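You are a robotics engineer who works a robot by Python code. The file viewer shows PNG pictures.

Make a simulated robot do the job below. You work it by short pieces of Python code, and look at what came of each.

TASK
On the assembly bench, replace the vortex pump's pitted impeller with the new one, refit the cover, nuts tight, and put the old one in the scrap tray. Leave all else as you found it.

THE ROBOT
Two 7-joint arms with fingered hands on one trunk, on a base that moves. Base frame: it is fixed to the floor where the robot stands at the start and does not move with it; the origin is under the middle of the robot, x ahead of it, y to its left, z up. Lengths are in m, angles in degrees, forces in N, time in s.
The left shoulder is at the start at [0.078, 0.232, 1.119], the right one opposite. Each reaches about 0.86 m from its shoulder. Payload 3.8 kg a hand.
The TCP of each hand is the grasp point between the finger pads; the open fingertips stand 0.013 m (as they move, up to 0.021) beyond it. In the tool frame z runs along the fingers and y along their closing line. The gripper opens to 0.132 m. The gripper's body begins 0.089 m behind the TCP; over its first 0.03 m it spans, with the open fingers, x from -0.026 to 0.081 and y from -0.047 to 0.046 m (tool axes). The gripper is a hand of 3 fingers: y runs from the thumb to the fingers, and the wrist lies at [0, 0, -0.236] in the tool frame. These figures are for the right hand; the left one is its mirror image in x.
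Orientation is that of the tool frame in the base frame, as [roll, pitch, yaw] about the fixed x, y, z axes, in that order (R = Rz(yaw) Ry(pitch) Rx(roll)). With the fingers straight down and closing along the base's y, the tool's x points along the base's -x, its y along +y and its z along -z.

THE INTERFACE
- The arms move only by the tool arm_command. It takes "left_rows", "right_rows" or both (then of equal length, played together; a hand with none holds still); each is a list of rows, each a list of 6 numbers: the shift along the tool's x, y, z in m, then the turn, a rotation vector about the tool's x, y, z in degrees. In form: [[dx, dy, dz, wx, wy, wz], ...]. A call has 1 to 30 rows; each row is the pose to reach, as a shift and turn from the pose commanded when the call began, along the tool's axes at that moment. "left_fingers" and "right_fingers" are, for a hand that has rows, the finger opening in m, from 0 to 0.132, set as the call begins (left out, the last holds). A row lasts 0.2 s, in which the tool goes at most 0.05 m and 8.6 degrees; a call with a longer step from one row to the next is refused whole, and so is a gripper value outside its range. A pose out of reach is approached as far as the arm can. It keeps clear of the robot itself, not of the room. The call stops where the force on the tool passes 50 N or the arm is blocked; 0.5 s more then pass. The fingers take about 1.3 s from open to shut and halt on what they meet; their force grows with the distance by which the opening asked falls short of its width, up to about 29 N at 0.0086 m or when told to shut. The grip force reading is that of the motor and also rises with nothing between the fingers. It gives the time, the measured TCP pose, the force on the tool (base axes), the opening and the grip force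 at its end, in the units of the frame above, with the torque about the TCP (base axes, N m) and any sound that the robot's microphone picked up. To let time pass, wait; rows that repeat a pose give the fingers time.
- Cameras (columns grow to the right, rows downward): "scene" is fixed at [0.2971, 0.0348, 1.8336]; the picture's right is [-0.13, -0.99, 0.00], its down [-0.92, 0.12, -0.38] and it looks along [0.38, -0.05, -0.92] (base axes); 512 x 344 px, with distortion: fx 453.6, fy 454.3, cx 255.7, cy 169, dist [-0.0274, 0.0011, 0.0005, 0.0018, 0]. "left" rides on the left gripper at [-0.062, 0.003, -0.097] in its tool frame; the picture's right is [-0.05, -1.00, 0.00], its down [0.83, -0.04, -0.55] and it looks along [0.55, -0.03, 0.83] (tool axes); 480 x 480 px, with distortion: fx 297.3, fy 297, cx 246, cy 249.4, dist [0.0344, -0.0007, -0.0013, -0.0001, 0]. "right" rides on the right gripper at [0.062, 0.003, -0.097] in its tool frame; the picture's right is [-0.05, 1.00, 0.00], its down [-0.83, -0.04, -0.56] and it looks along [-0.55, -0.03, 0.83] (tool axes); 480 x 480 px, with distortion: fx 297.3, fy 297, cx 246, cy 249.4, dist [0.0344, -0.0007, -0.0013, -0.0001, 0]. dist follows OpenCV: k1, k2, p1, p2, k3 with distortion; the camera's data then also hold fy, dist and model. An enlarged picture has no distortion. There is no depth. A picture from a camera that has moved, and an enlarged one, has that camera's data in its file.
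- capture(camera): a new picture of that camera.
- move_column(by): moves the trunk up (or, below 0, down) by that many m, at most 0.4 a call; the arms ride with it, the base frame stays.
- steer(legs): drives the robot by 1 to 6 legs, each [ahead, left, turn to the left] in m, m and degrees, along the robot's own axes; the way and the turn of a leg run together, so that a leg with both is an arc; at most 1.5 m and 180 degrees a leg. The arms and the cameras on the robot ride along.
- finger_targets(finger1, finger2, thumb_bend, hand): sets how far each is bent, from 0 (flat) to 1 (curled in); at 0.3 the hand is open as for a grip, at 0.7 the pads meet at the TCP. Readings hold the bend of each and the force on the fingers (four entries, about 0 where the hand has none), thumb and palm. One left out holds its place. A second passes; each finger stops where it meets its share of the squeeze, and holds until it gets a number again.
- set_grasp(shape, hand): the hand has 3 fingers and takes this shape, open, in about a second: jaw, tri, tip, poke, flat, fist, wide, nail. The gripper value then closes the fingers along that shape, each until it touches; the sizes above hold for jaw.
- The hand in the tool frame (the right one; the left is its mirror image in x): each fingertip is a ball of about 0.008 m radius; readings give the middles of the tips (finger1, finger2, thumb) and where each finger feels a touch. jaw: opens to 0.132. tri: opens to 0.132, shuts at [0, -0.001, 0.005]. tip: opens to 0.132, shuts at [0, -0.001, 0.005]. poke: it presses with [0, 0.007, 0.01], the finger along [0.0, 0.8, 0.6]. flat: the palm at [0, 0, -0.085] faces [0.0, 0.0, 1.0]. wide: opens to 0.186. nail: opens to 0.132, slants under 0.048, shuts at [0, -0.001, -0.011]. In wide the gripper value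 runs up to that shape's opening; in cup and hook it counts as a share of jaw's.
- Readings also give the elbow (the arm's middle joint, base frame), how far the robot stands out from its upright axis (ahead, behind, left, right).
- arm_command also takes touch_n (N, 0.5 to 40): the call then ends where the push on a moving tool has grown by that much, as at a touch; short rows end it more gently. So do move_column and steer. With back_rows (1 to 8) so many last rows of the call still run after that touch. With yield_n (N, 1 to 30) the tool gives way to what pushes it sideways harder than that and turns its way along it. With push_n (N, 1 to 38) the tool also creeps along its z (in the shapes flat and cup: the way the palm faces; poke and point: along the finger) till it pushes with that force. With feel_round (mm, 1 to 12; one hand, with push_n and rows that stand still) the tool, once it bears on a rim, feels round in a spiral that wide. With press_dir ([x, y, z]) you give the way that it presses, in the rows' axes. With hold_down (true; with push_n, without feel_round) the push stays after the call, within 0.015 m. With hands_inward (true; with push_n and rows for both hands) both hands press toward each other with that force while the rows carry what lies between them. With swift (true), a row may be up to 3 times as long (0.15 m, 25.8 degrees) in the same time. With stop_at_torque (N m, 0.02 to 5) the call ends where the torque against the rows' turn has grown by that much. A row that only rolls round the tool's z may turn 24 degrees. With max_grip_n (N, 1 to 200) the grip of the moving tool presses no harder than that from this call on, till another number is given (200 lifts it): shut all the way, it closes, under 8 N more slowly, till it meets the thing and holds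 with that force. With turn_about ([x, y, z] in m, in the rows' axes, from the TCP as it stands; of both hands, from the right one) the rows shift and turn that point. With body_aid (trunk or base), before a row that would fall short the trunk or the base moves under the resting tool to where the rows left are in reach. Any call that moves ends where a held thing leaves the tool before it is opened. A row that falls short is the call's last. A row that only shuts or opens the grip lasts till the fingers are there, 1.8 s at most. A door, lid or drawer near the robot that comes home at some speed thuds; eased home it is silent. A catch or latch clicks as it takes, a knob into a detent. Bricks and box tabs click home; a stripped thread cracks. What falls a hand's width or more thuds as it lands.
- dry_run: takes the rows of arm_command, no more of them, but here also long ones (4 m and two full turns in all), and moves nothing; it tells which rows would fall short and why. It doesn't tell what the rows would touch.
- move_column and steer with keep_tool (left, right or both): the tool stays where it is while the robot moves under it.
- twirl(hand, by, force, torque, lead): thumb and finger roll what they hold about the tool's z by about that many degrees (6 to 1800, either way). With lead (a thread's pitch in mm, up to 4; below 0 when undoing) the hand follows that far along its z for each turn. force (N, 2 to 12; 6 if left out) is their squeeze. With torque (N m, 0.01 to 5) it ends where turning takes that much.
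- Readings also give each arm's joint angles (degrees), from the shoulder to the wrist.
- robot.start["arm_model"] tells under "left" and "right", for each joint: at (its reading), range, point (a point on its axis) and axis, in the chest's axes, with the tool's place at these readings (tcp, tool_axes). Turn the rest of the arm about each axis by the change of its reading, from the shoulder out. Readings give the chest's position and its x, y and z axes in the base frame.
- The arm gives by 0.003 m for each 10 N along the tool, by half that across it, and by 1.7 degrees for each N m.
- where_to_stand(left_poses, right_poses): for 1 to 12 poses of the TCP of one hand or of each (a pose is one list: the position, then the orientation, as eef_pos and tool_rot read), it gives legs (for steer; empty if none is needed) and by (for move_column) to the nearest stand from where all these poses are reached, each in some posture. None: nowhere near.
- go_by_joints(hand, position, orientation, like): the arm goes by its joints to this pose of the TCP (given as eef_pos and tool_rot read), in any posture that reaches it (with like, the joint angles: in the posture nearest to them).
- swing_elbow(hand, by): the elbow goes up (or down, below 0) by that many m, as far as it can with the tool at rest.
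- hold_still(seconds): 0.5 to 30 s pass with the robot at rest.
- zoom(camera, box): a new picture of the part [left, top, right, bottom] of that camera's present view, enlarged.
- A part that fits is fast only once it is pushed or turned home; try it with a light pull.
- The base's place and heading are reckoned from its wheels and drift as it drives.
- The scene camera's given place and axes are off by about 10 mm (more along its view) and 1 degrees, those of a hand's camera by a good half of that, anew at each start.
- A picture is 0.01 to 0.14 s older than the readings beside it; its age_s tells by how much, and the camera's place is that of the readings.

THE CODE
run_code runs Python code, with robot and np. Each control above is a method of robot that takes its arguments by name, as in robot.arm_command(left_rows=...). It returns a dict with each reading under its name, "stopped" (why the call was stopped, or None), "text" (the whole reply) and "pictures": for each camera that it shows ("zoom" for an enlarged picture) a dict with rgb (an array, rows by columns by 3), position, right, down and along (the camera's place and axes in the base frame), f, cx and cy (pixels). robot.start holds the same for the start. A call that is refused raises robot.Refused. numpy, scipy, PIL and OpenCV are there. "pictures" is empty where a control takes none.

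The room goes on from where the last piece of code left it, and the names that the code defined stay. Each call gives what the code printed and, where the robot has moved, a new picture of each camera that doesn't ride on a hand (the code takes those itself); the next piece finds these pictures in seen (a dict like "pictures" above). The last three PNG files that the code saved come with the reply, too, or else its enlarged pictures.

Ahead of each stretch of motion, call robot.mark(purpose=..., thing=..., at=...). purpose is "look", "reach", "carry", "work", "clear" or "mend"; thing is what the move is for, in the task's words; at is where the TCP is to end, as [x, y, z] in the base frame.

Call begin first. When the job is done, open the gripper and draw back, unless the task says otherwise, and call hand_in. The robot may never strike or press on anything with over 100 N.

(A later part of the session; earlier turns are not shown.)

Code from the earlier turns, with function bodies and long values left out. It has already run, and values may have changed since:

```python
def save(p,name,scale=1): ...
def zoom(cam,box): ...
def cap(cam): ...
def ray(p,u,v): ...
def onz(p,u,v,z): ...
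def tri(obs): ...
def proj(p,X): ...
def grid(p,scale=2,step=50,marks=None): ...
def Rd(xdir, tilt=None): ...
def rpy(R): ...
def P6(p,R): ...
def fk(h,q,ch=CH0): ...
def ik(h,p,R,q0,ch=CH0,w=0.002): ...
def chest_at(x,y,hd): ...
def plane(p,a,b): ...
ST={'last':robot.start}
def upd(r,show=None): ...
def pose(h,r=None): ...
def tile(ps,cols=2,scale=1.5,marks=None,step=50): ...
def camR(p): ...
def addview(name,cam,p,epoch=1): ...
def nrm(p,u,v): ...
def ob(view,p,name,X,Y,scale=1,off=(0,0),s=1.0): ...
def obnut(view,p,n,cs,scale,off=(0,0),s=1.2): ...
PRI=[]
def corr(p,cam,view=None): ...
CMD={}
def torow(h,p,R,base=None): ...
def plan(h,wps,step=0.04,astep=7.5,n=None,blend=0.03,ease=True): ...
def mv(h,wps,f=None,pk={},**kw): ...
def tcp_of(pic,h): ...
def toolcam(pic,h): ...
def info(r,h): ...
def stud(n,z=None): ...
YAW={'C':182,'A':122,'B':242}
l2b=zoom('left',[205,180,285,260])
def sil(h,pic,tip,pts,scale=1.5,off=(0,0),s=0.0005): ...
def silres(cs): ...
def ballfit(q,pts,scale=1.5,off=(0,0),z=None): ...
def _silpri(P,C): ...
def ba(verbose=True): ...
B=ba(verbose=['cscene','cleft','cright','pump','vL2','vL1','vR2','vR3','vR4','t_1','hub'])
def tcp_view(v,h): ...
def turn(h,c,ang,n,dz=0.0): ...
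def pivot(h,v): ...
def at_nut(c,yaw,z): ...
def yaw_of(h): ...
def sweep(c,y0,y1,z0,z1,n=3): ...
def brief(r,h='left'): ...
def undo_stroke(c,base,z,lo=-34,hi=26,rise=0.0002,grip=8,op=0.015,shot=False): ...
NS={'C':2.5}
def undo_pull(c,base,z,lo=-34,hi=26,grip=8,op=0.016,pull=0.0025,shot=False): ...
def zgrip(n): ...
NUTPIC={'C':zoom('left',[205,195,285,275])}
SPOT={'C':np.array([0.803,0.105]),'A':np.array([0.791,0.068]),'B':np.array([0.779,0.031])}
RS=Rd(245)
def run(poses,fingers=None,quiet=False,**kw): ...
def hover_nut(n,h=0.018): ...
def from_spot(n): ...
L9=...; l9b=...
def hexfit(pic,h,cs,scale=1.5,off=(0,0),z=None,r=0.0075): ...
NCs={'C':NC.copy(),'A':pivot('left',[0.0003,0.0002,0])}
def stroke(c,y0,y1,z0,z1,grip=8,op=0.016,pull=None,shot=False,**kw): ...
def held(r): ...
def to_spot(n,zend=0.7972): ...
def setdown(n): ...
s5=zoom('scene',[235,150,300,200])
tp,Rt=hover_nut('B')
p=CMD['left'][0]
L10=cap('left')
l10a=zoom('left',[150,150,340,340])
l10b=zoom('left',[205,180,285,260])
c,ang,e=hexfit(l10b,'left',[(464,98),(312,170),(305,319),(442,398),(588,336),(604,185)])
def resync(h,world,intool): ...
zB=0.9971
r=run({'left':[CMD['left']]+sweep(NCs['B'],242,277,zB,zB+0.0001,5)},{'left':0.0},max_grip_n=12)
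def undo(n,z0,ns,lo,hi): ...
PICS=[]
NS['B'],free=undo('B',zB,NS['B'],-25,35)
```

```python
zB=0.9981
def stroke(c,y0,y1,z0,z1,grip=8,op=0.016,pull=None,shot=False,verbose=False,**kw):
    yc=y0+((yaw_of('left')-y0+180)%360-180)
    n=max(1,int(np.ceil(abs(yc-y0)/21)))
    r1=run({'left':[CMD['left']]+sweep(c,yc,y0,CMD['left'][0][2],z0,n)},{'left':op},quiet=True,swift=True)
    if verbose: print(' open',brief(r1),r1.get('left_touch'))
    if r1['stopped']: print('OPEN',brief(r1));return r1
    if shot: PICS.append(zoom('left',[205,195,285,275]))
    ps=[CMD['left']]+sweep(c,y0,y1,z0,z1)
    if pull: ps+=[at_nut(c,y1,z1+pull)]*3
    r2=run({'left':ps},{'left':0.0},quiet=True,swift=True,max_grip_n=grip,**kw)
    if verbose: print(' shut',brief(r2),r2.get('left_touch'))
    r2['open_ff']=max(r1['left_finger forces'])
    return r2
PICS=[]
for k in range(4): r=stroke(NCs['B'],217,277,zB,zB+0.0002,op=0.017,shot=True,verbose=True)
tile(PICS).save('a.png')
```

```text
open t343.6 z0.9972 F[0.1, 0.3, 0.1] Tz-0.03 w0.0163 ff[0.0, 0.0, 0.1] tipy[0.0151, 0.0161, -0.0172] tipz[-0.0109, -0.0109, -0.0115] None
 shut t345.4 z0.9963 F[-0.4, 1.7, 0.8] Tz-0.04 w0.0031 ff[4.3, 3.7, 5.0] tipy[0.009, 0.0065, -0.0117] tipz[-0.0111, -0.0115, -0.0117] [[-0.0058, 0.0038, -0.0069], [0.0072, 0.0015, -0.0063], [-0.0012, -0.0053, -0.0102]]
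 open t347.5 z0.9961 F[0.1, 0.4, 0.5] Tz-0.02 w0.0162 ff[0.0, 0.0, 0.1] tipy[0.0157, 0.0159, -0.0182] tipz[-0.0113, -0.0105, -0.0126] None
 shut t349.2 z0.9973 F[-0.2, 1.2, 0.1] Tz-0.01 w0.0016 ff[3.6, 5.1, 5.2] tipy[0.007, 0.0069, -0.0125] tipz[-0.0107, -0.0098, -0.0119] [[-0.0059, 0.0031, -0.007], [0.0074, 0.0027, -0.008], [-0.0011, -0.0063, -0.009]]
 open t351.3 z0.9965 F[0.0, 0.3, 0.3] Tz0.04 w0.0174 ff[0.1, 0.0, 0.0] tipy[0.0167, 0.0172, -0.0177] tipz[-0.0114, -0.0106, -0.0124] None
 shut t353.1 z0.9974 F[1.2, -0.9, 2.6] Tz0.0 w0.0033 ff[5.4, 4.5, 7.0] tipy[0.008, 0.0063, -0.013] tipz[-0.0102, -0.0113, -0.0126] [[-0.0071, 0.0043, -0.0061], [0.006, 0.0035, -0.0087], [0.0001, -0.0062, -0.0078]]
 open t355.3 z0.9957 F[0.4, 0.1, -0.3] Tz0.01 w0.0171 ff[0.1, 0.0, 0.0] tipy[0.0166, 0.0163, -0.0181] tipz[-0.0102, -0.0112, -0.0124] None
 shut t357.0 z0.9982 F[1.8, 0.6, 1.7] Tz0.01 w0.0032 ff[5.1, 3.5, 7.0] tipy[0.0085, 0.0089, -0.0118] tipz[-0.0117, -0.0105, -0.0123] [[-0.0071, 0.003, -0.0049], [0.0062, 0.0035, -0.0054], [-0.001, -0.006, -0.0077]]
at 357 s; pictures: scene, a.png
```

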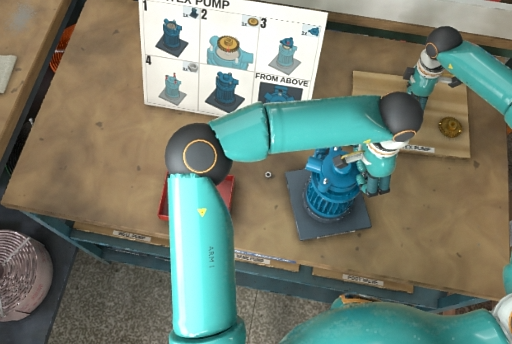

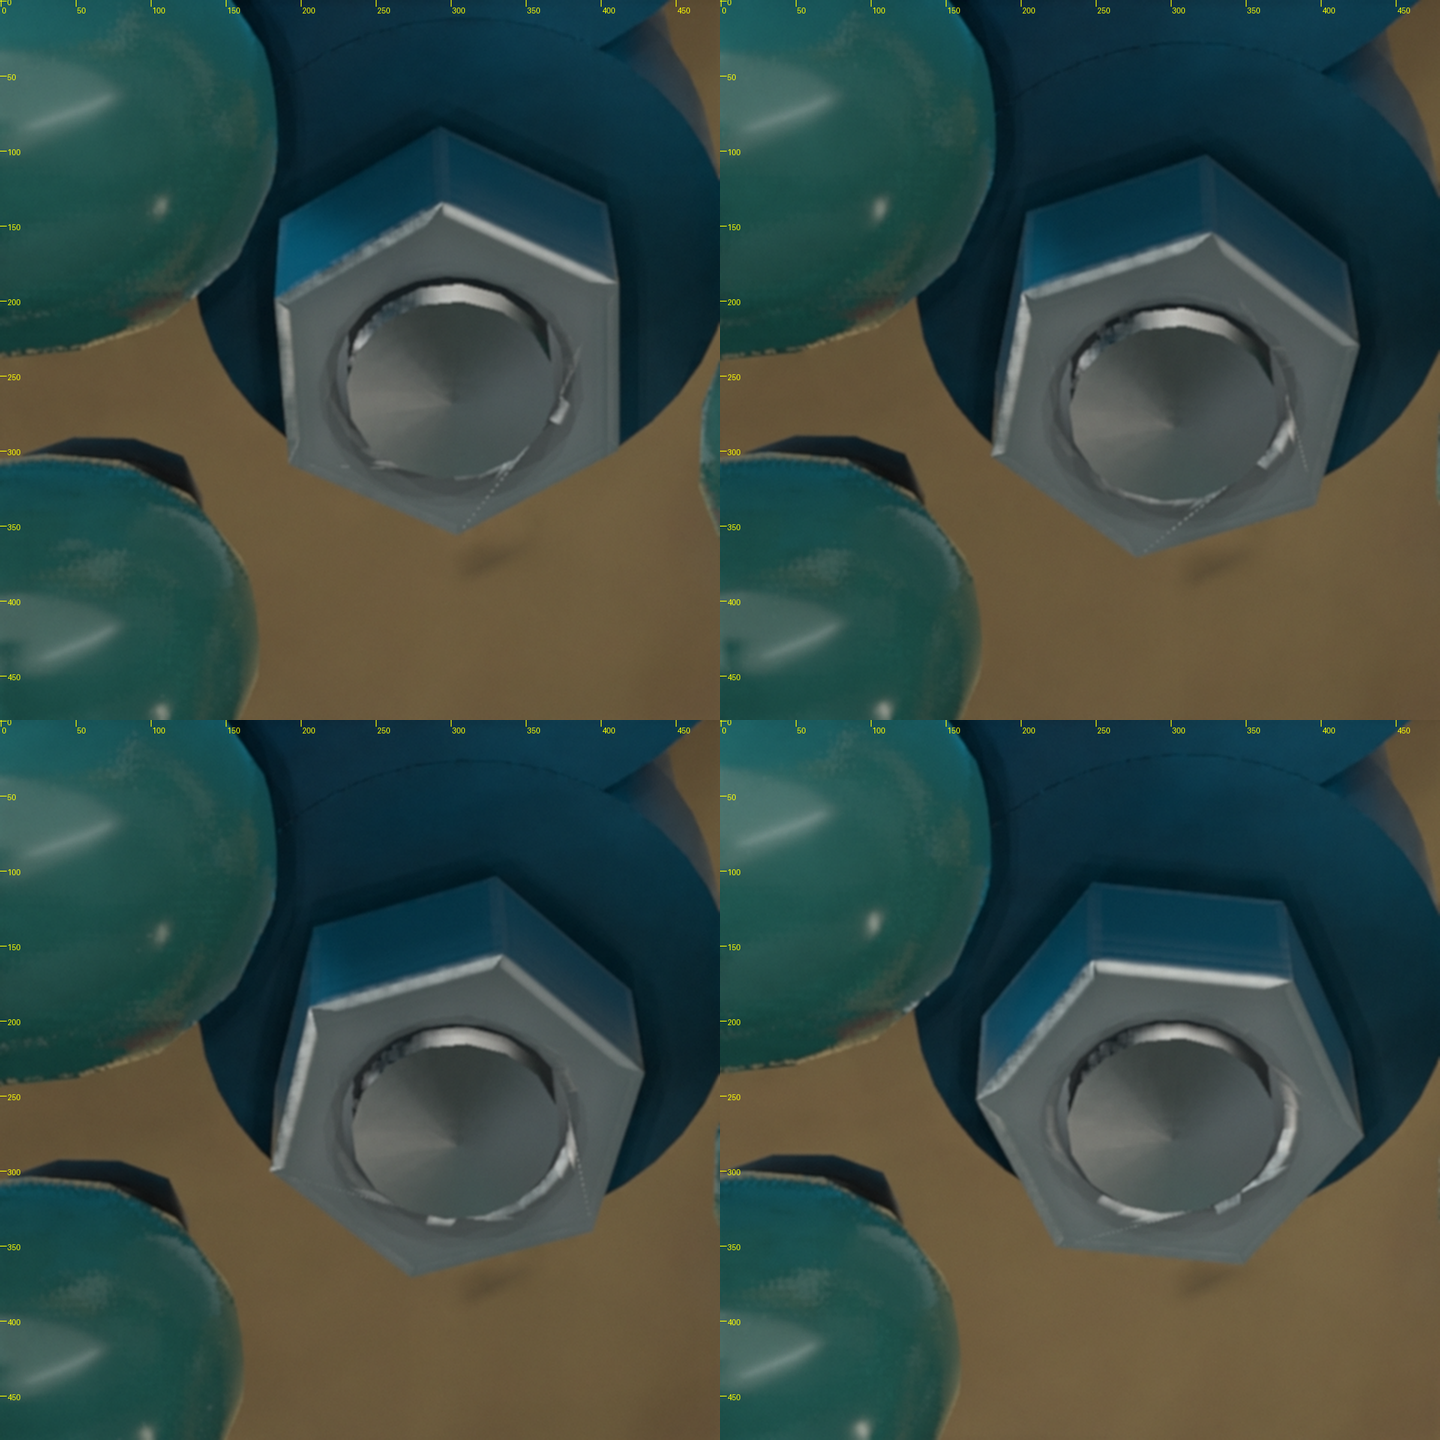

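```python
def stroke(c,y0,y1,z0,z1,grip=8,op=0.018,pull=None,shot=False,verbose=False,**kw):
    yc=y0+((yaw_of('left')-y0+180)%360-180)
    n=max(1,int(np.ceil(abs(yc-y0)/24)))
    r1=run({'left':[CMD['left']]+sweep(c,yc,y0,CMD['left'][0][2],z0,n)},{'left':op},quiet=True,swift=True)
    if verbose: print(' open',brief(r1),r1.get('left_touch'))
    if r1['stopped']: print('OPEN',brief(r1));return r1
    if shot: PICS.append(zoom('left',[205,195,285,275]))
    ps=[CMD['left']]+sweep(c,y0,y1,z0,z1)
    if pull: ps+=[at_nut(c,y1,z1+pull)]*3
    r2=run({'left':ps},{'left':0.0},quiet=True,swift=True,max_grip_n=grip,**kw)
    if verbose: print(' shut',brief(r2),r2.get('left_touch'))
    r2['open_ff']=max(r1['left_finger forces'])
    return r2
def undo(n,z0,ns,lo,hi):
    c=NCs[n];base=YAW[n]
    while ns<34:
        z=z0;pl=ns+1>=29.3
        r=stroke(c,base+lo,base+hi,z,z+0.0002,pull=0.0025 if pl else None,shot=int(ns) in(14,21,28));ns+=1
        if pl or int(ns)%6==0 or r['stopped']: print(round(ns,1),brief(r),r.get('left_mean force'),r.get('open_ff'))
        if r['stopped'] or r['left_finger forces'][4]<1.5 or r.get('open_ff',0)>2.5: print('check',brief(r));return ns,False
        if pl and r['left_mean force'][2]>-1.0: return ns,True
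    return ns,False
PICS=[]
NS['B'],free=undo('B',zB,9.0,-25,44);print(NS,free)
PICS.append(zoom('left',[205,195,285,275]));tile(PICS).save('a.png');info(ST['last'],'left')
```

```text
12.0 t369.5 z0.9980 F[2.9, -0.5, 2.6] Tz-0.02 w0.0014 ff[5.4, 4.1, 7.8] tipy[0.0069, 0.0049, -0.0122] tipz[-0.0101, -0.0117, -0.0122] None 0.1
18.0 t393.3 z0.9973 F[1.8, -0.1, -1.0] Tz-0.03 w0.0023 ff[3.3, 3.1, 5.9] tipy[0.0067, 0.0059, -0.0117] tipz[-0.0112, -0.012, -0.0127] None 0.1
24.0 t418.1 z0.9968 F[1.7, -2.3, -0.6] Tz0.0 w0.0023 ff[2.4, 3.6, 5.7] tipy[0.0055, 0.0061, -0.0135] tipz[-0.0116, -0.0125, -0.0136] None 0.0
30.0 t442.4 z0.9989 F[3.2, -0.5, -1.0] Tz-0.01 w0.0018 ff[2.8, 3.6, 6.6] tipy[0.0062, 0.0064, -0.0127] tipz[-0.0108, -0.0117, -0.0121] [2.45, -0.64, -0.83] 0.1
{'C': 32.5, 'A': 29.58, 'B': 30.0} True
  tips [[-0.0124, 0.0062, -0.0108], [0.0125, 0.0064, -0.0117], [0.0004, -0.0127, -0.0121]] ff [2.8, 3.6, 0.0, 0.1, 6.6, 0.0] touch [[-0.0057, 0.0021, -0.0113], [0.0059, 0.0031, -0.0118], [-0.0006, -0.0056, -0.0117]]
at 442 s; pictures: scene, a.png
```

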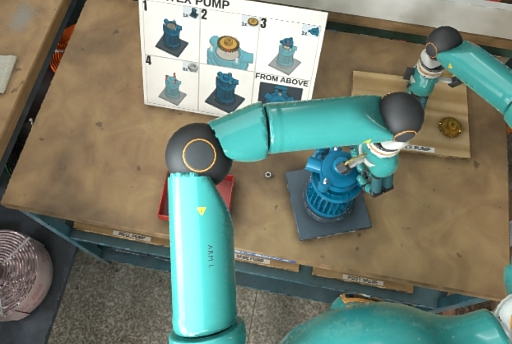

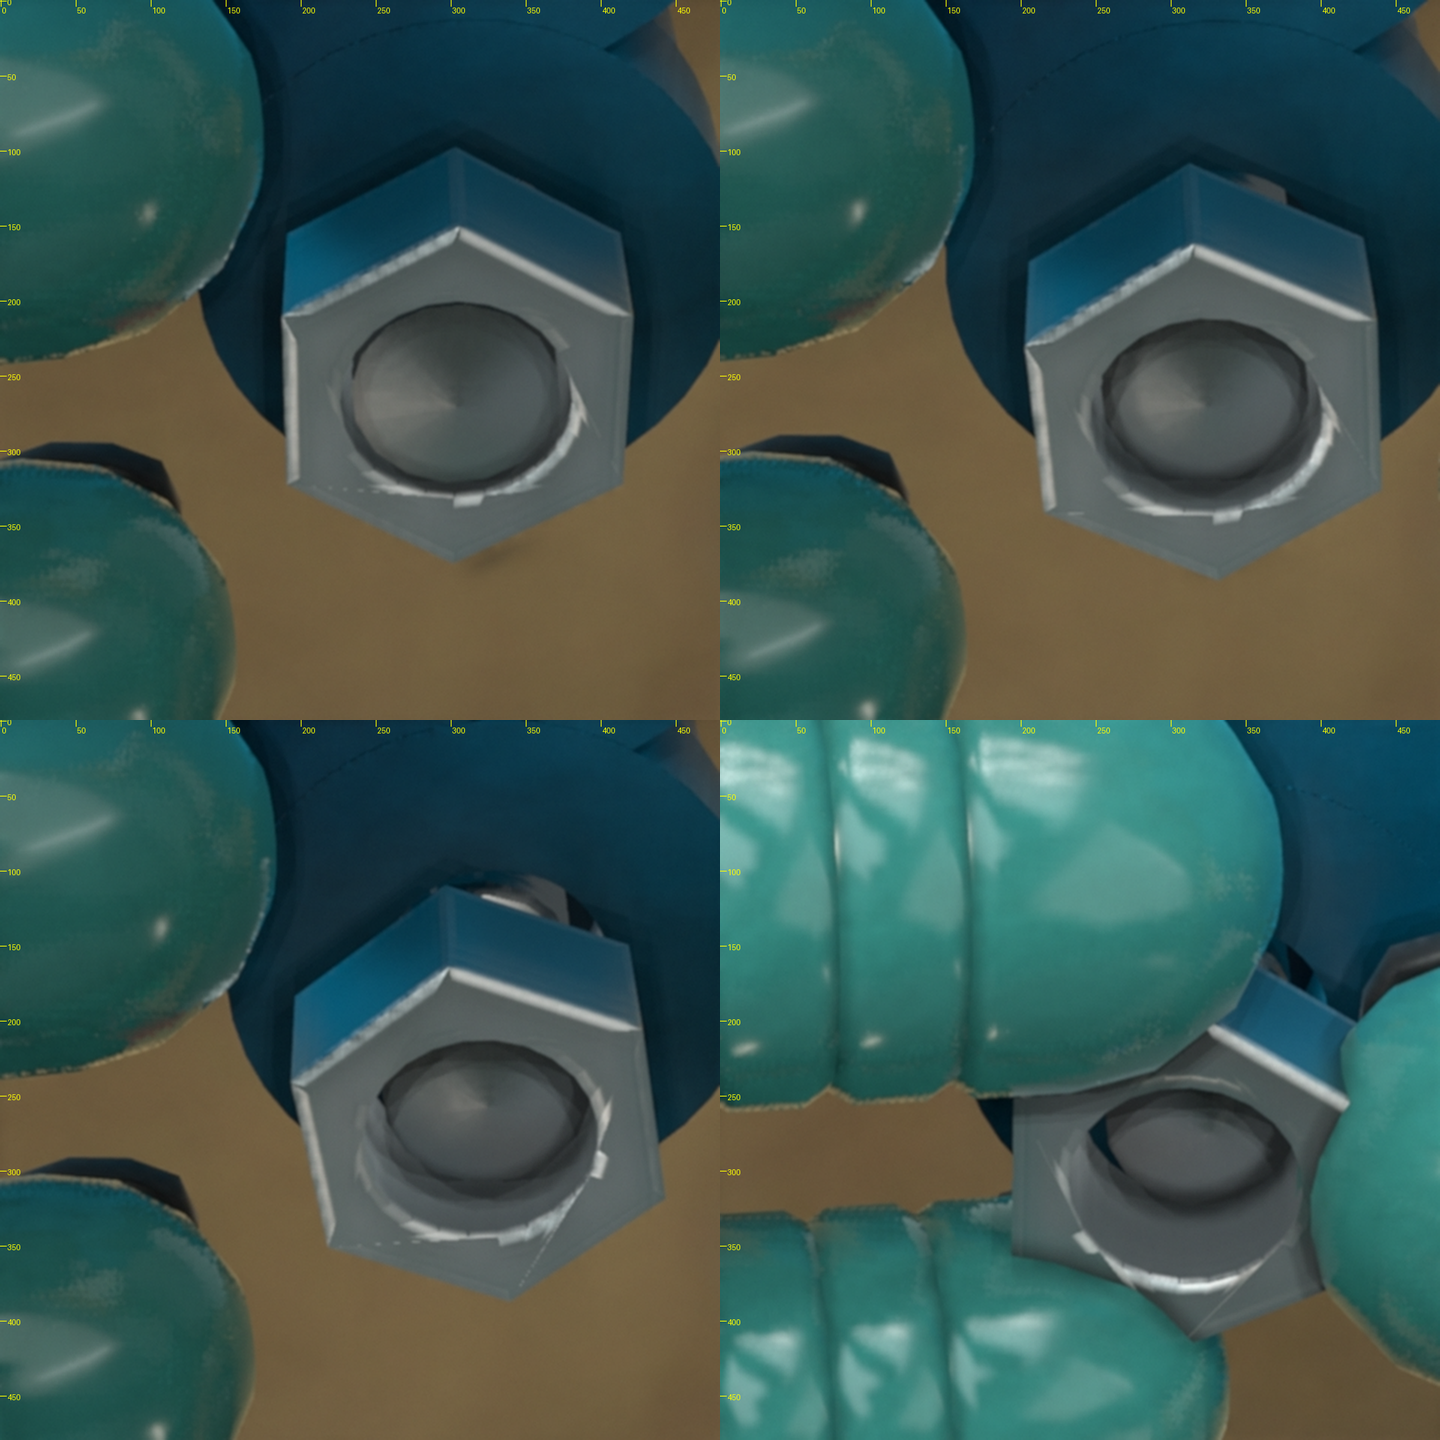

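```python
SPOT['B']=np.array([0.788,0.060])
robot.mark(purpose='carry',thing='nut',at=[*SPOT['B'],0.797])
r=run({'left':[(CMD['left'][0]+[0,0,0.003*k],CMD['left'][1]) for k in(1,2,3)]},quiet=True);print(brief(r),r['left_touch'])
if held(r) and abs(r['left_wrist_force'][2])<2 and max(t[2] for t in r['left_touch'])<-0.0095:
    p=CMD['left'][0];s=SPOT['B']
    wp=[(np.r_[p[:2],1.04],None),(np.array([0.66,-0.12,1.04]),Rd(268)),(np.r_[0.77,0.03,0.93],RS),(np.r_[s,0.86],RS),(np.r_[s,0.805],RS)]
    ps=plan('left',wp,step=0.033)+[(np.r_[s,z],RS) for z in(0.8005,0.7972)]
    r=run({'left':ps});info(r,'left')
    save(zoom('left',[170,180,330,340]),'a.png')
```

```text
t443.4 z1.0093 F[0.3, 0.1, 0.1] Tz0.02 w0.0018 ff[3.5, 3.6, 5.0] tipy[0.0062, 0.0064, -0.0127] tipz[-0.0108, -0.0117, -0.0121] [[-0.0063, 0.003, -0.0106], [0.0058, 0.0032, -0.0122], [0.0004, -0.0052, -0.0116]]
t 447.5 stop None | p [0.788  0.061  0.7951] rot [-179.9, 0.3, -114.7] F [-1.1, -0.8, 2.3] T [0.0, -0.02, 0.0] w 0.0023 g 6.1
  tips [[-0.0124, 0.0062, -0.0108], [0.0125, 0.0064, -0.0117], [0.0011, -0.0123, -0.0129]] ff [4.4, 3.6, 0.0, 0.1, 5.7, 0.0] touch [[-0.0078, 0.0036, -0.0104], [0.0057, 0.0031, -0.0116], [-0.0002, -0.0057, -0.0107]]
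at 448 s; pictures: scene, a.png
```

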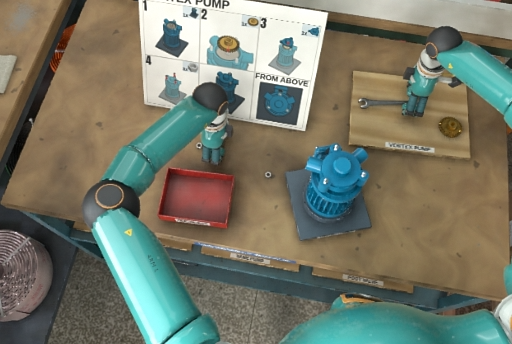

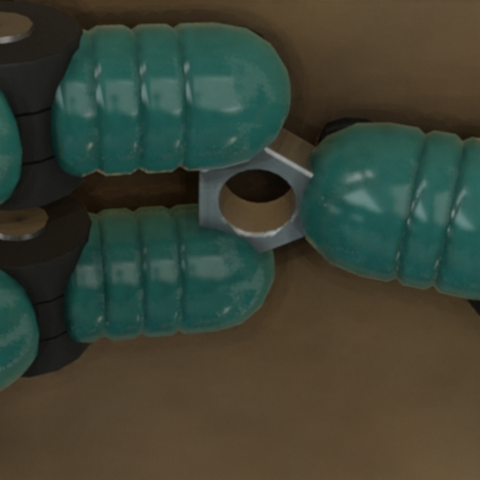

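```python
robot.mark(purpose='clear',thing='nut',at=[*SPOT['B'],0.83])
r=run({'left':[CMD['left']]},{'left':0.022})
NUTPIC['Bdown']=zoom('left',[205,185,285,265]);a=cap('left')
PC=np.r_[B['x']['pump'][:2],0]
RC=Rd(-88.5)
robot.mark(purpose='reach',thing='cover',at=[PC[0],PC[1],1.014])
pr=CMD['right'][0];pl=CMD['left'][0]
wr=[(np.r_[pr[:2],0.88],None),(np.array([0.72,-0.34,1.05]),Rd(-98)),(np.r_[PC[:2],1.075],RC)]
wl=[(np.r_[pl[:2],0.88],None),(np.array([0.66,0.045,1.04]),Rd(262))]
pr_=plan('right',wr);pl_=plan('left',wl,n=len(pr_))
print(robot.dry_run(right_rows=[torow('right',*x) for x in pr_],left_rows=[torow('left',*x) for x in pl_])['text'][:200])
r=run({'right':pr_,'left':pl_})
r=upd(robot.set_grasp(shape='jaw',hand='right'),'right')
R12=cap('right');L12=cap('left');r12a=zoom('right',[160,110,330,280])
tile([a,R12,L12,r12a]).save('a.png')
```

```text
t 449.0 stop None | p [0.7878 0.0608 0.7953] rot [-179.9, 0.2, -114.7] F [0.2, 0.2, 2.6] T [0.0, -0.01, 0.01] w 0.0267 g 8.1
every row is in reach
left fingertips at the last pose, as now bent (base frame): [[0.641, 0.061, 1.051], [0.638, 0.037, 1.05], [0.682, 0.043, 1.051]]
right fingertips at the last pose, as now bent (b
t 449.8 stop stopped in row 2 (left hand): the held thing left the tool; the commanded pose is now the measured one | p [ 0.8394 -0.4392  0.8214] rot [-179.9, -0.1, -108.1] F [-0.2, 0.0, -0.4] T [0.04, 0.0, -0.01] w 0.0252 g 0.1
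t 449.8 stop stopped in row 2 (left hand): the held thing left the tool; the commanded pose is now the measured one | p [0.7885 0.0608 0.7977] rot [180.0, 0.2, -114.7] F [0.5, 0.7, 0.4] T [0.02, 0.0, 0.02] w 0.0215 g 0.0
t 450.7 stop None | p [ 0.8401 -0.4378  0.824 ] rot [-179.9, -0.1, -108.1] F [0.2, 0.2, 5.1] T [0.03, 0.07, -0.01] w 0.1244 g 0.1
at 451 s; pictures: scene, a.png
```

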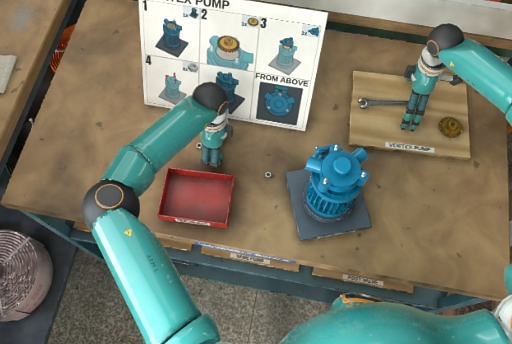

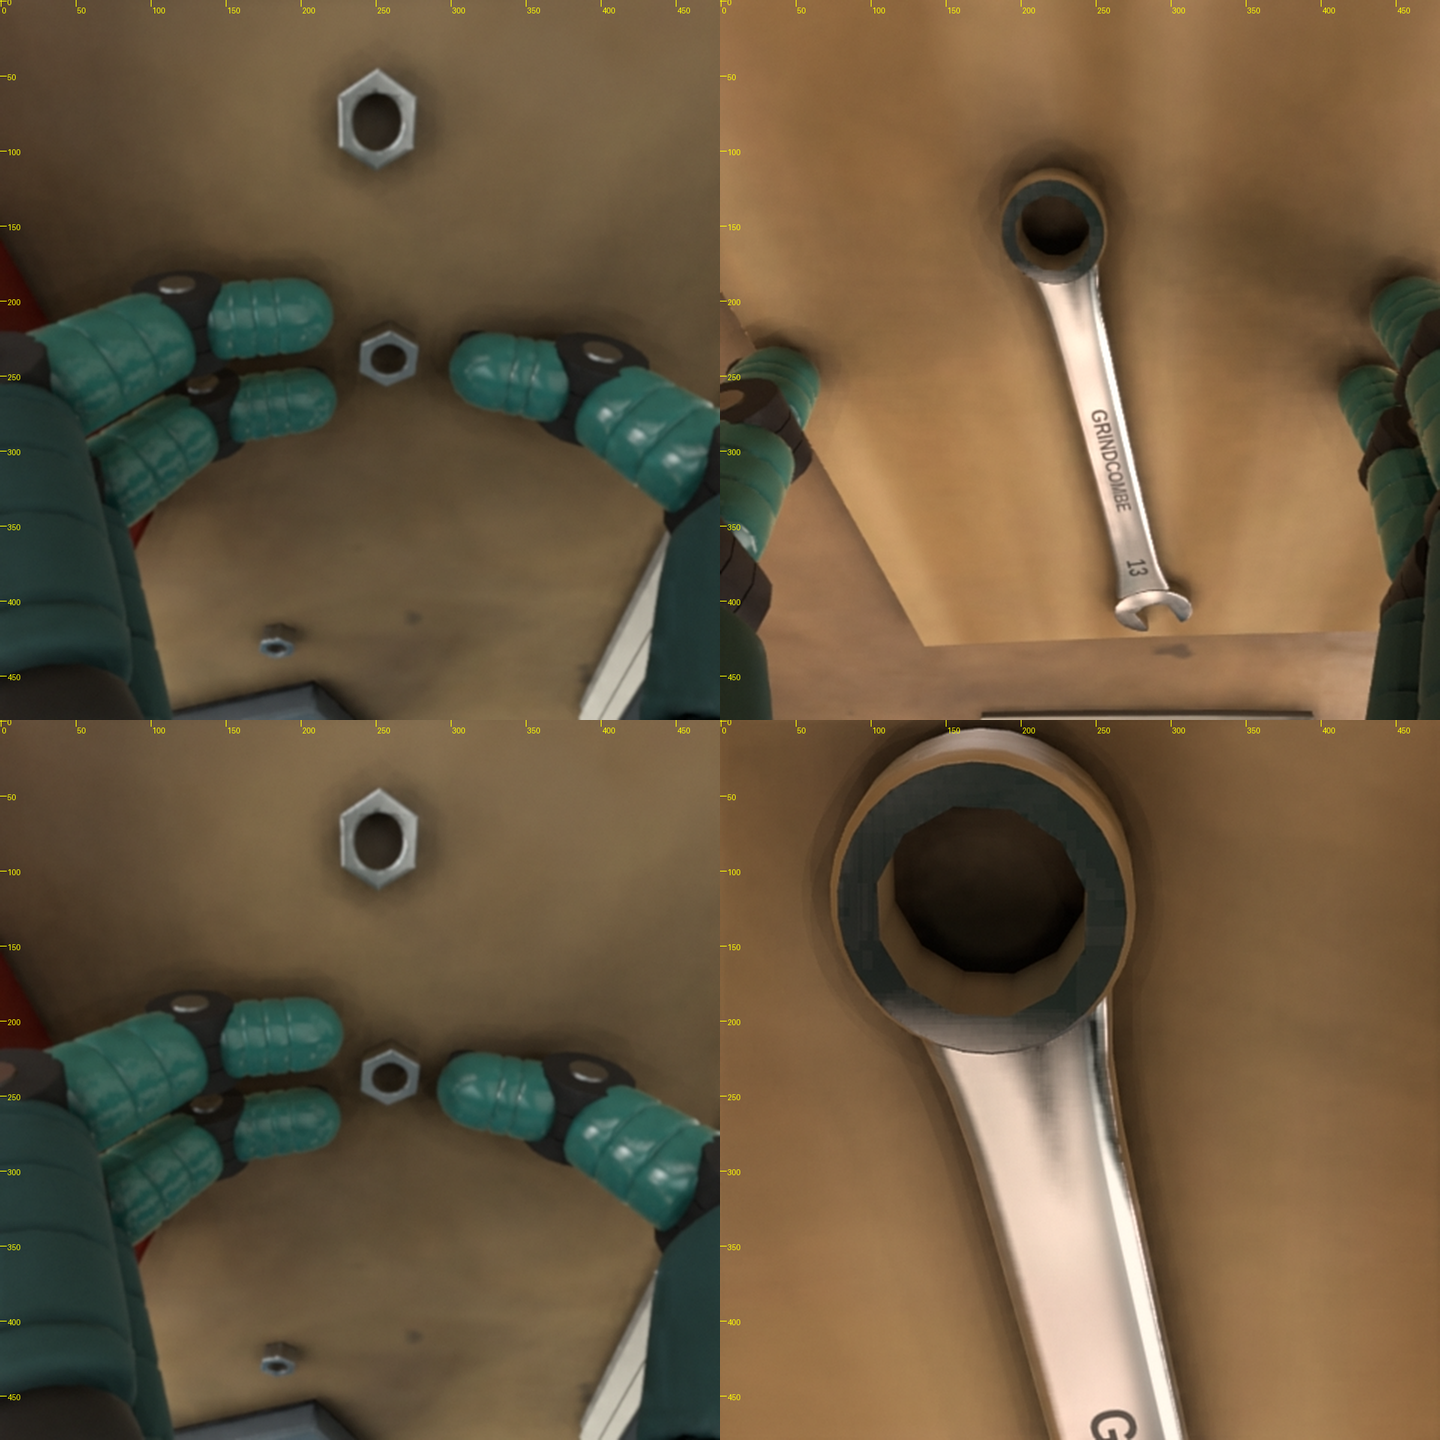

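```python
pr=CMD['right'][0];pl=CMD['left'][0]
wr=[(np.r_[pr[:2],0.88],None),(np.array([0.72,-0.34,1.05]),Rd(-98)),(np.r_[PC[:2],1.075],RC),(np.r_[PC[:2],1.052],RC)]
wl=[(np.r_[pl[:2],0.88],None),(np.array([0.66,0.045,1.04]),Rd(262))]
pr_=plan('right',wr);pl_=plan('left',wl,n=len(pr_))
r=run({'right':pr_,'left':pl_},{'right':0.056});info(r,'right')
R12=cap('right');L12=cap('left');r12a=zoom('right',[150,110,340,300]);l12a=zoom('left',[130,290,300,460])
tile([l12a,R12,L12,r12a]).save('a.png')
```

```text
t 454.1 stop None | p [ 0.6149 -0.1784  1.0522] rot [179.9, -0.3, -88.6] F [-0.5, 0.5, -1.1] T [0.02, -0.03, -0.02] w 0.0555 g 0.0
t 454.1 stop None | p [0.6594 0.0455 1.0423] rot [179.9, -0.2, -97.9] F [-0.5, 0.0, -0.4] T [-0.01, 0.01, 0.0] w 0.0218 g 0.0
  tips [[0.0113, 0.0348, 0.0047], [-0.0115, 0.0359, 0.005], [-0.0003, -0.037, 0.0039]] ff [0.0, 0.1, 0.0, 0.0, 0.1, 0.0] touch None
at 454 s; pictures: scene, a.png
```

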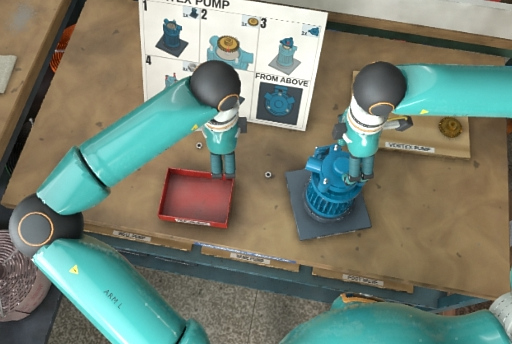

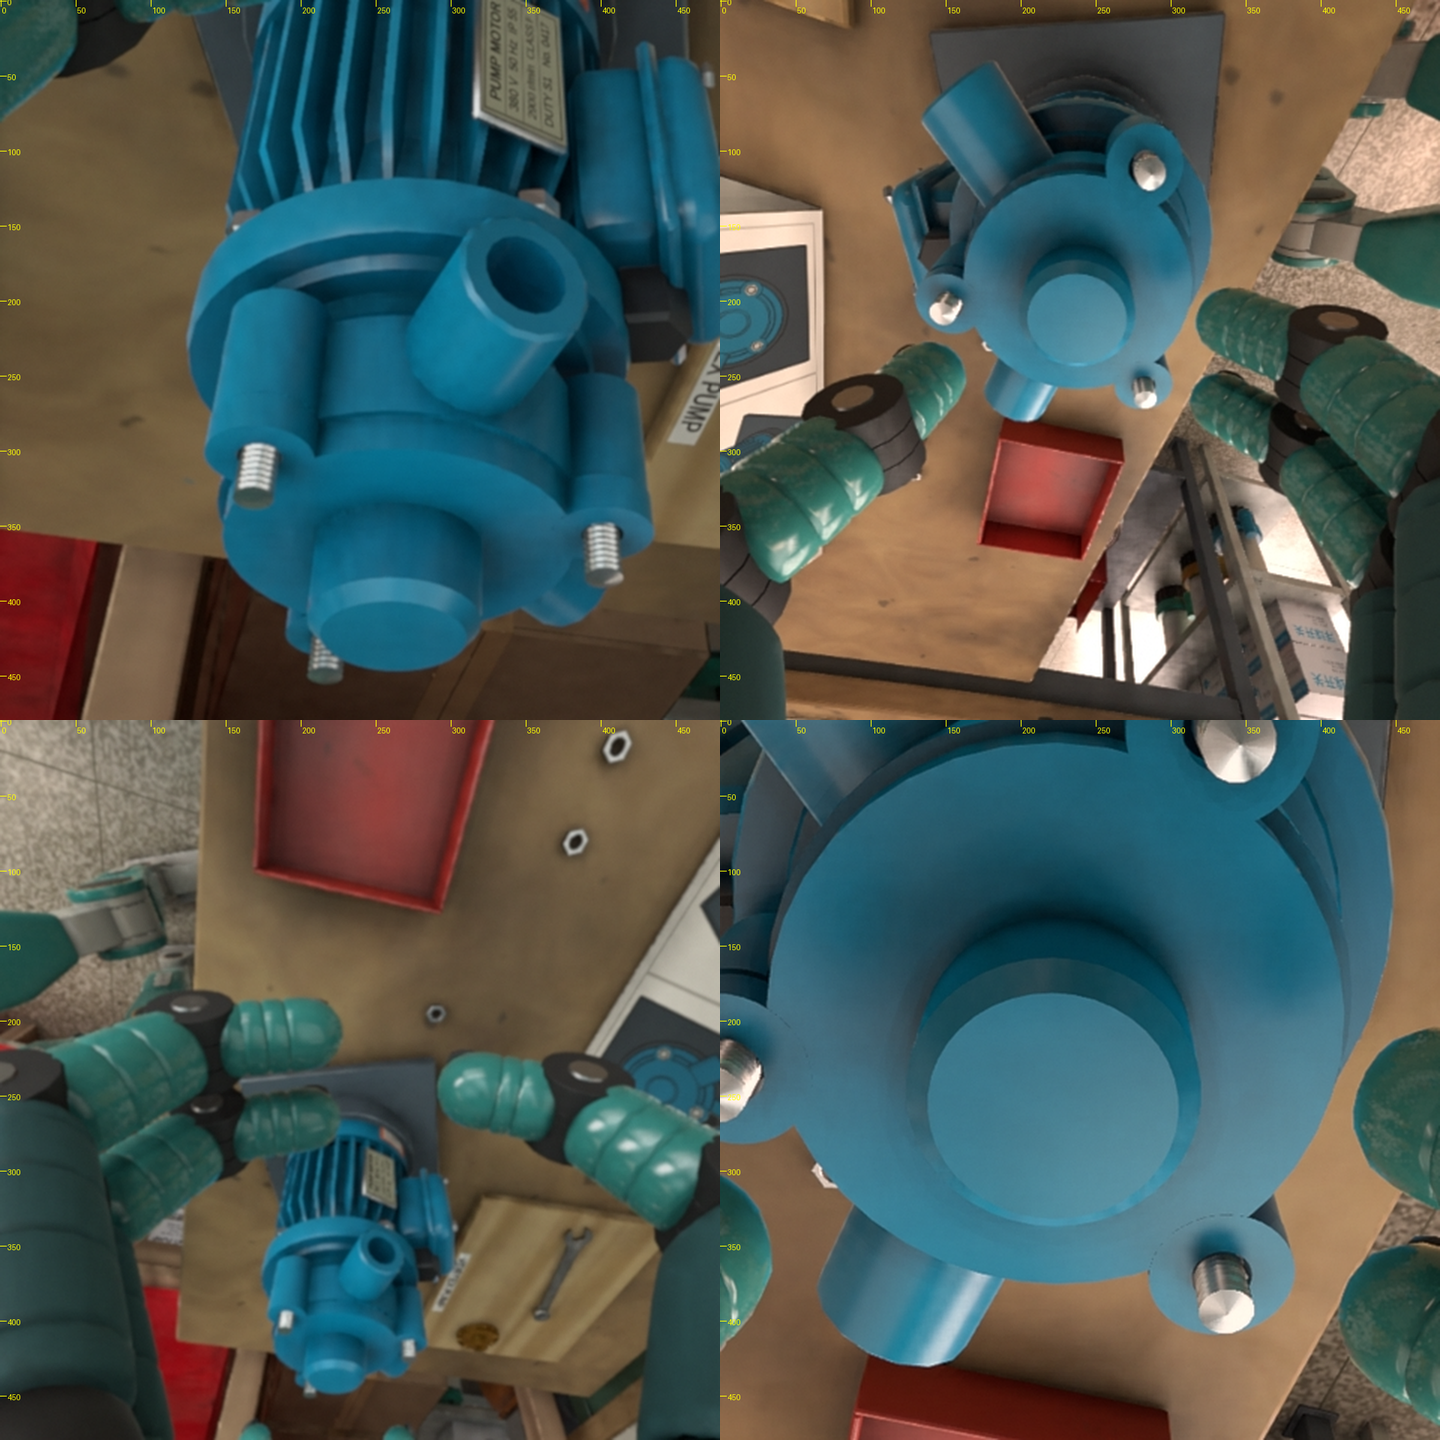

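```python
r12A=zoom('right',[243,220,323,300]);r12B=zoom('right',[245,73,325,153]);r12C=zoom('right',[110,165,190,245]);l12b=zoom('left',[175,370,285,480])
tile([r12A,r12B,r12C,l12b]).save('a.png')
```

```text
at 454 s; pictures: a.png
```

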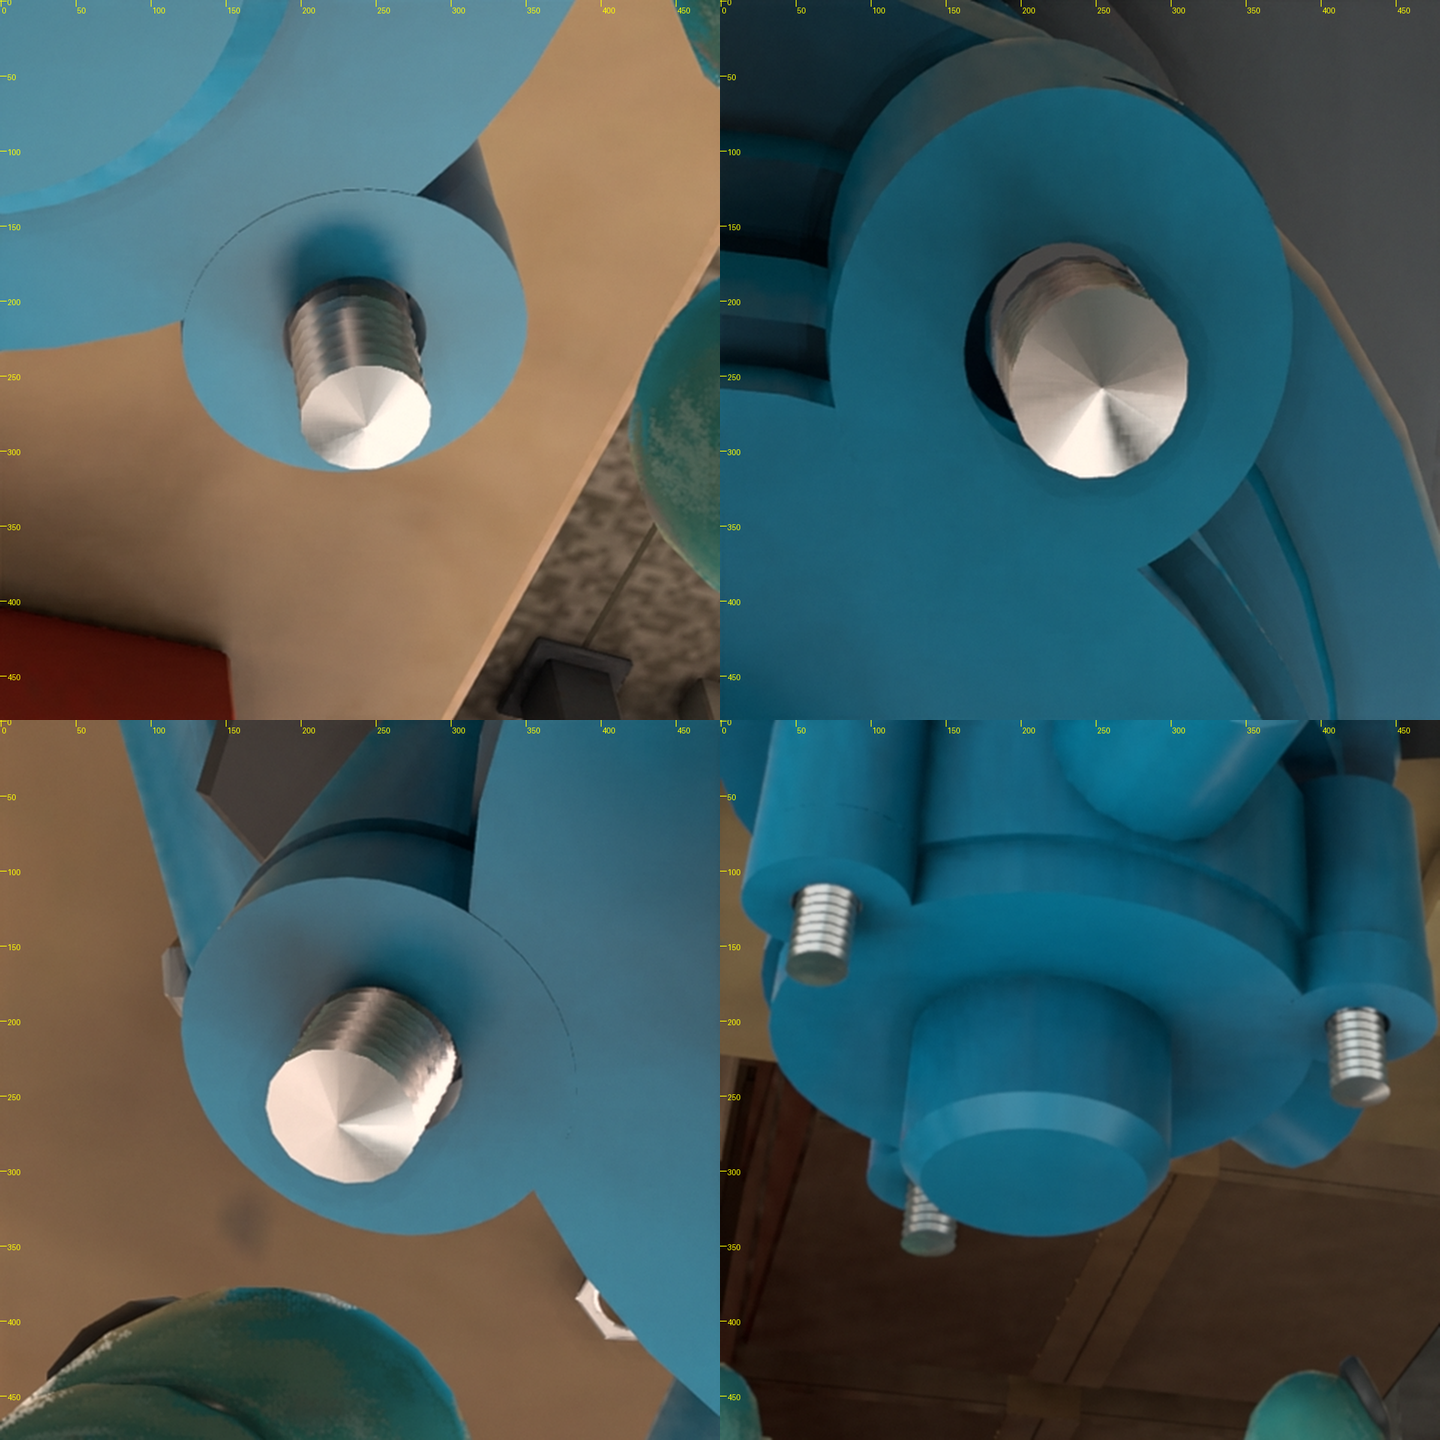

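```python
addview('R12','right',R12);addview('L12','left',L12);addview('L9','left',L9);addview('L10','left',L10)
ob('R12',r12A,'sA',364,427,1.5,s=1.5);ob('R12',r12B,'sB',1103,389,1.5,(720,0),s=1.5);ob('R12',r12C,'sC',339,1126,1.5,(0,720),s=1.5)
ob('R12',r12a,'boss',1054,1107,1.5,(720,720),s=2.5)
ob('L12',l12b,'sA',817,973,1.5,(720,720),s=2);ob('L12',l12b,'sB',928,1246,1.5,(720,720),s=2);ob('L12',l12b,'sC',1363,1096,1.5,(720,720),s=2);ob('L12',l12b,'boss',1035,1180,1.5,(720,720),s=2)
ob('L2',l2b,'sC',408,962,1.5,(0,720),s=2);ob('L9',l9b,'sA',448,1069,1.5,(0,720),s=2);ob('L10',l10b,'sB',455,282,1.5,s=3)
obnut('L9',l9b,'A',[(435,1183),(582,1119),(600,969),(459,882),(306,956),(299,1104)][4:]+[(435,1183),(582,1119),(600,969),(459,882)],1.5,(0,720),s=2)
obnut('L10',l10b,'B',[(604,185),(464,98),(312,170),(305,319),(442,398),(588,336)],1.5,s=2)
def _studpri(P,C):
    out=[]
    for n in 'ABC':
        c=np.mean([P(f'n{n}{k}') for k in(0,3)],0);out+=list((P('s'+n)[:2]-c[:2])/0.0001)
    z=[P('s'+n)[2] for n in'ABC'];return out+list((np.array(z)-np.mean(z))/0.0001)
PRI.append(_studpri)
B=ba(verbose=['cscene','cleft','cright','pump','sA','sB','sC','boss','vR12','vL12','vL9','vL10'])
pt,Rt=tcp_view('R12','right');print(pt,rpy(Rt),CMD['right'][0],'pump in tool',Rt.T@(np.r_[B['x']['pump'][:2],0.9991]-pt))
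```

```text
rms 0.7262029327531249 sil 0.6377171321443342
cscene [-0.0121 -0.0014  0.007  -0.      0.0118  0.0199] +- [0.0022 0.0024 0.0033 0.0026 0.0024 0.0027]
cleft [-0.0032  0.0064  0.0026 -0.0052 -0.0035 -0.0001] +- [0.0004 0.0004 0.0006 0.0026 0.0025 0.0024]
cright [ 0.0018 -0.0041  0.0087 -0.003   0.0001 -0.003 ] +- [0.0003 0.0003 0.0006 0.0022 0.0023 0.0025]
vR12 [-0.      0.0004 -0.0005  0.0001  0.0004 -0.0003] +- [0.0005 0.0006 0.0007 0.0017 0.0017 0.0016]
vL12 [-0.001  -0.0002 -0.0001  0.0001  0.0001 -0.0006] +- [0.0009 0.0009 0.0008 0.0016 0.0017 0.0018]
vL9 [ 0.0004 -0.      0.0002 -0.0001 -0.0001 -0.0003] +- [0.0006 0.0006 0.0007 0.0017 0.0017 0.0018]
vL10 [-0.0017 -0.0008  0.     -0.0002  0.0003 -0.0001] +- [0.0006 0.0007 0.0007 0.0017 0.0018 0.0017]
pump [ 0.615  -0.1777  0.0247  0.0442  1.0056  0.0075  0.0281  0.0249  0.0308] +- [0.0005 0.0005 0.0026 0.0001 0.0006 0.     0.006  0.0063 0.0065]
boss [ 0.6152 -0.1778  1.017 ] +- [0.0005 0.0006 0.0007]
sA [ 0.592  -0.14    1.0088] +- [0.0005 0.0006 0.0006]
sB [ 0.5938 -0.2165  1.0088] +- [0.0005 0.0005 0.0007]
sC [ 0.6591 -0.1766  1.0088] +- [0.0005 0.0005 0.0007]
[ 0.6137 -0.1792  1.0522] [179.9373  -0.3438 -88.6058] [ 0.6145 -0.1781  1.052 ] pump in tool [-0.0018 -0.0014  0.0531]
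at 454 s; pictures: none, as the robot has not moved
```

```python
PC=np.r_[B['x']['pump'][:2],0]
CMD['right']=(0.7*pt+0.3*CMD['right'][0],RC)
COVER_AT=np.r_[PC[:2],1.0133]-RC@[0,0.001,0]
r=mv('right',[(COVER_AT,RC)],f=0.048,pk=dict(n=4));info(r,'right')
r13o=zoom('right',[130,130,370,370])
if not r['stopped'] and abs(r['right_wrist_force'][2])<4:
    r=run({'right':[CMD['right']]*3},{'right':0.0},max_grip_n=16);info(r,'right')
R13=cap('right');r13a=zoom('right',[130,130,370,370]);l13b=zoom('left',[175,370,285,480])
tile([r13o,r13a,R13,l13b]).save('a.png')
```

```text
t 455.4 stop None | p [ 0.6155 -0.1756  1.0137] rot [179.9, -0.2, -88.6] F [0.3, 0.0, -0.1] T [-0.02, 0.02, 0.01] w 0.0466 g 0.2
  tips [[0.0123, 0.0319, 0.0051], [-0.0128, 0.032, 0.0044], [0.0001, -0.0318, 0.0041]] ff [0.1, 0.2, 0.0, 0.1, 1.0, 0.0] touch [None, None, [0.0007, -0.0403, 0.0072]]
t 457.3 stop None | p [ 0.6158 -0.1757  1.0135] rot [179.9, -0.2, -88.6] F [0.2, 0.3, -0.6] T [-0.01, -0.01, -0.01] w 0.0275 g 12.2
  tips [[0.0116, 0.0201, 0.005], [-0.0116, 0.0186, 0.0052], [-0.0003, -0.0239, 0.004]] ff [4.2, 5.1, 0.1, 0.0, 9.0, 0.0] touch [[0.0101, 0.0153, 0.0051], [-0.009, 0.0148, 0.0047], [0.0, -0.0172, 0.0034]]
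at 457 s; pictures: scene, a.png
```

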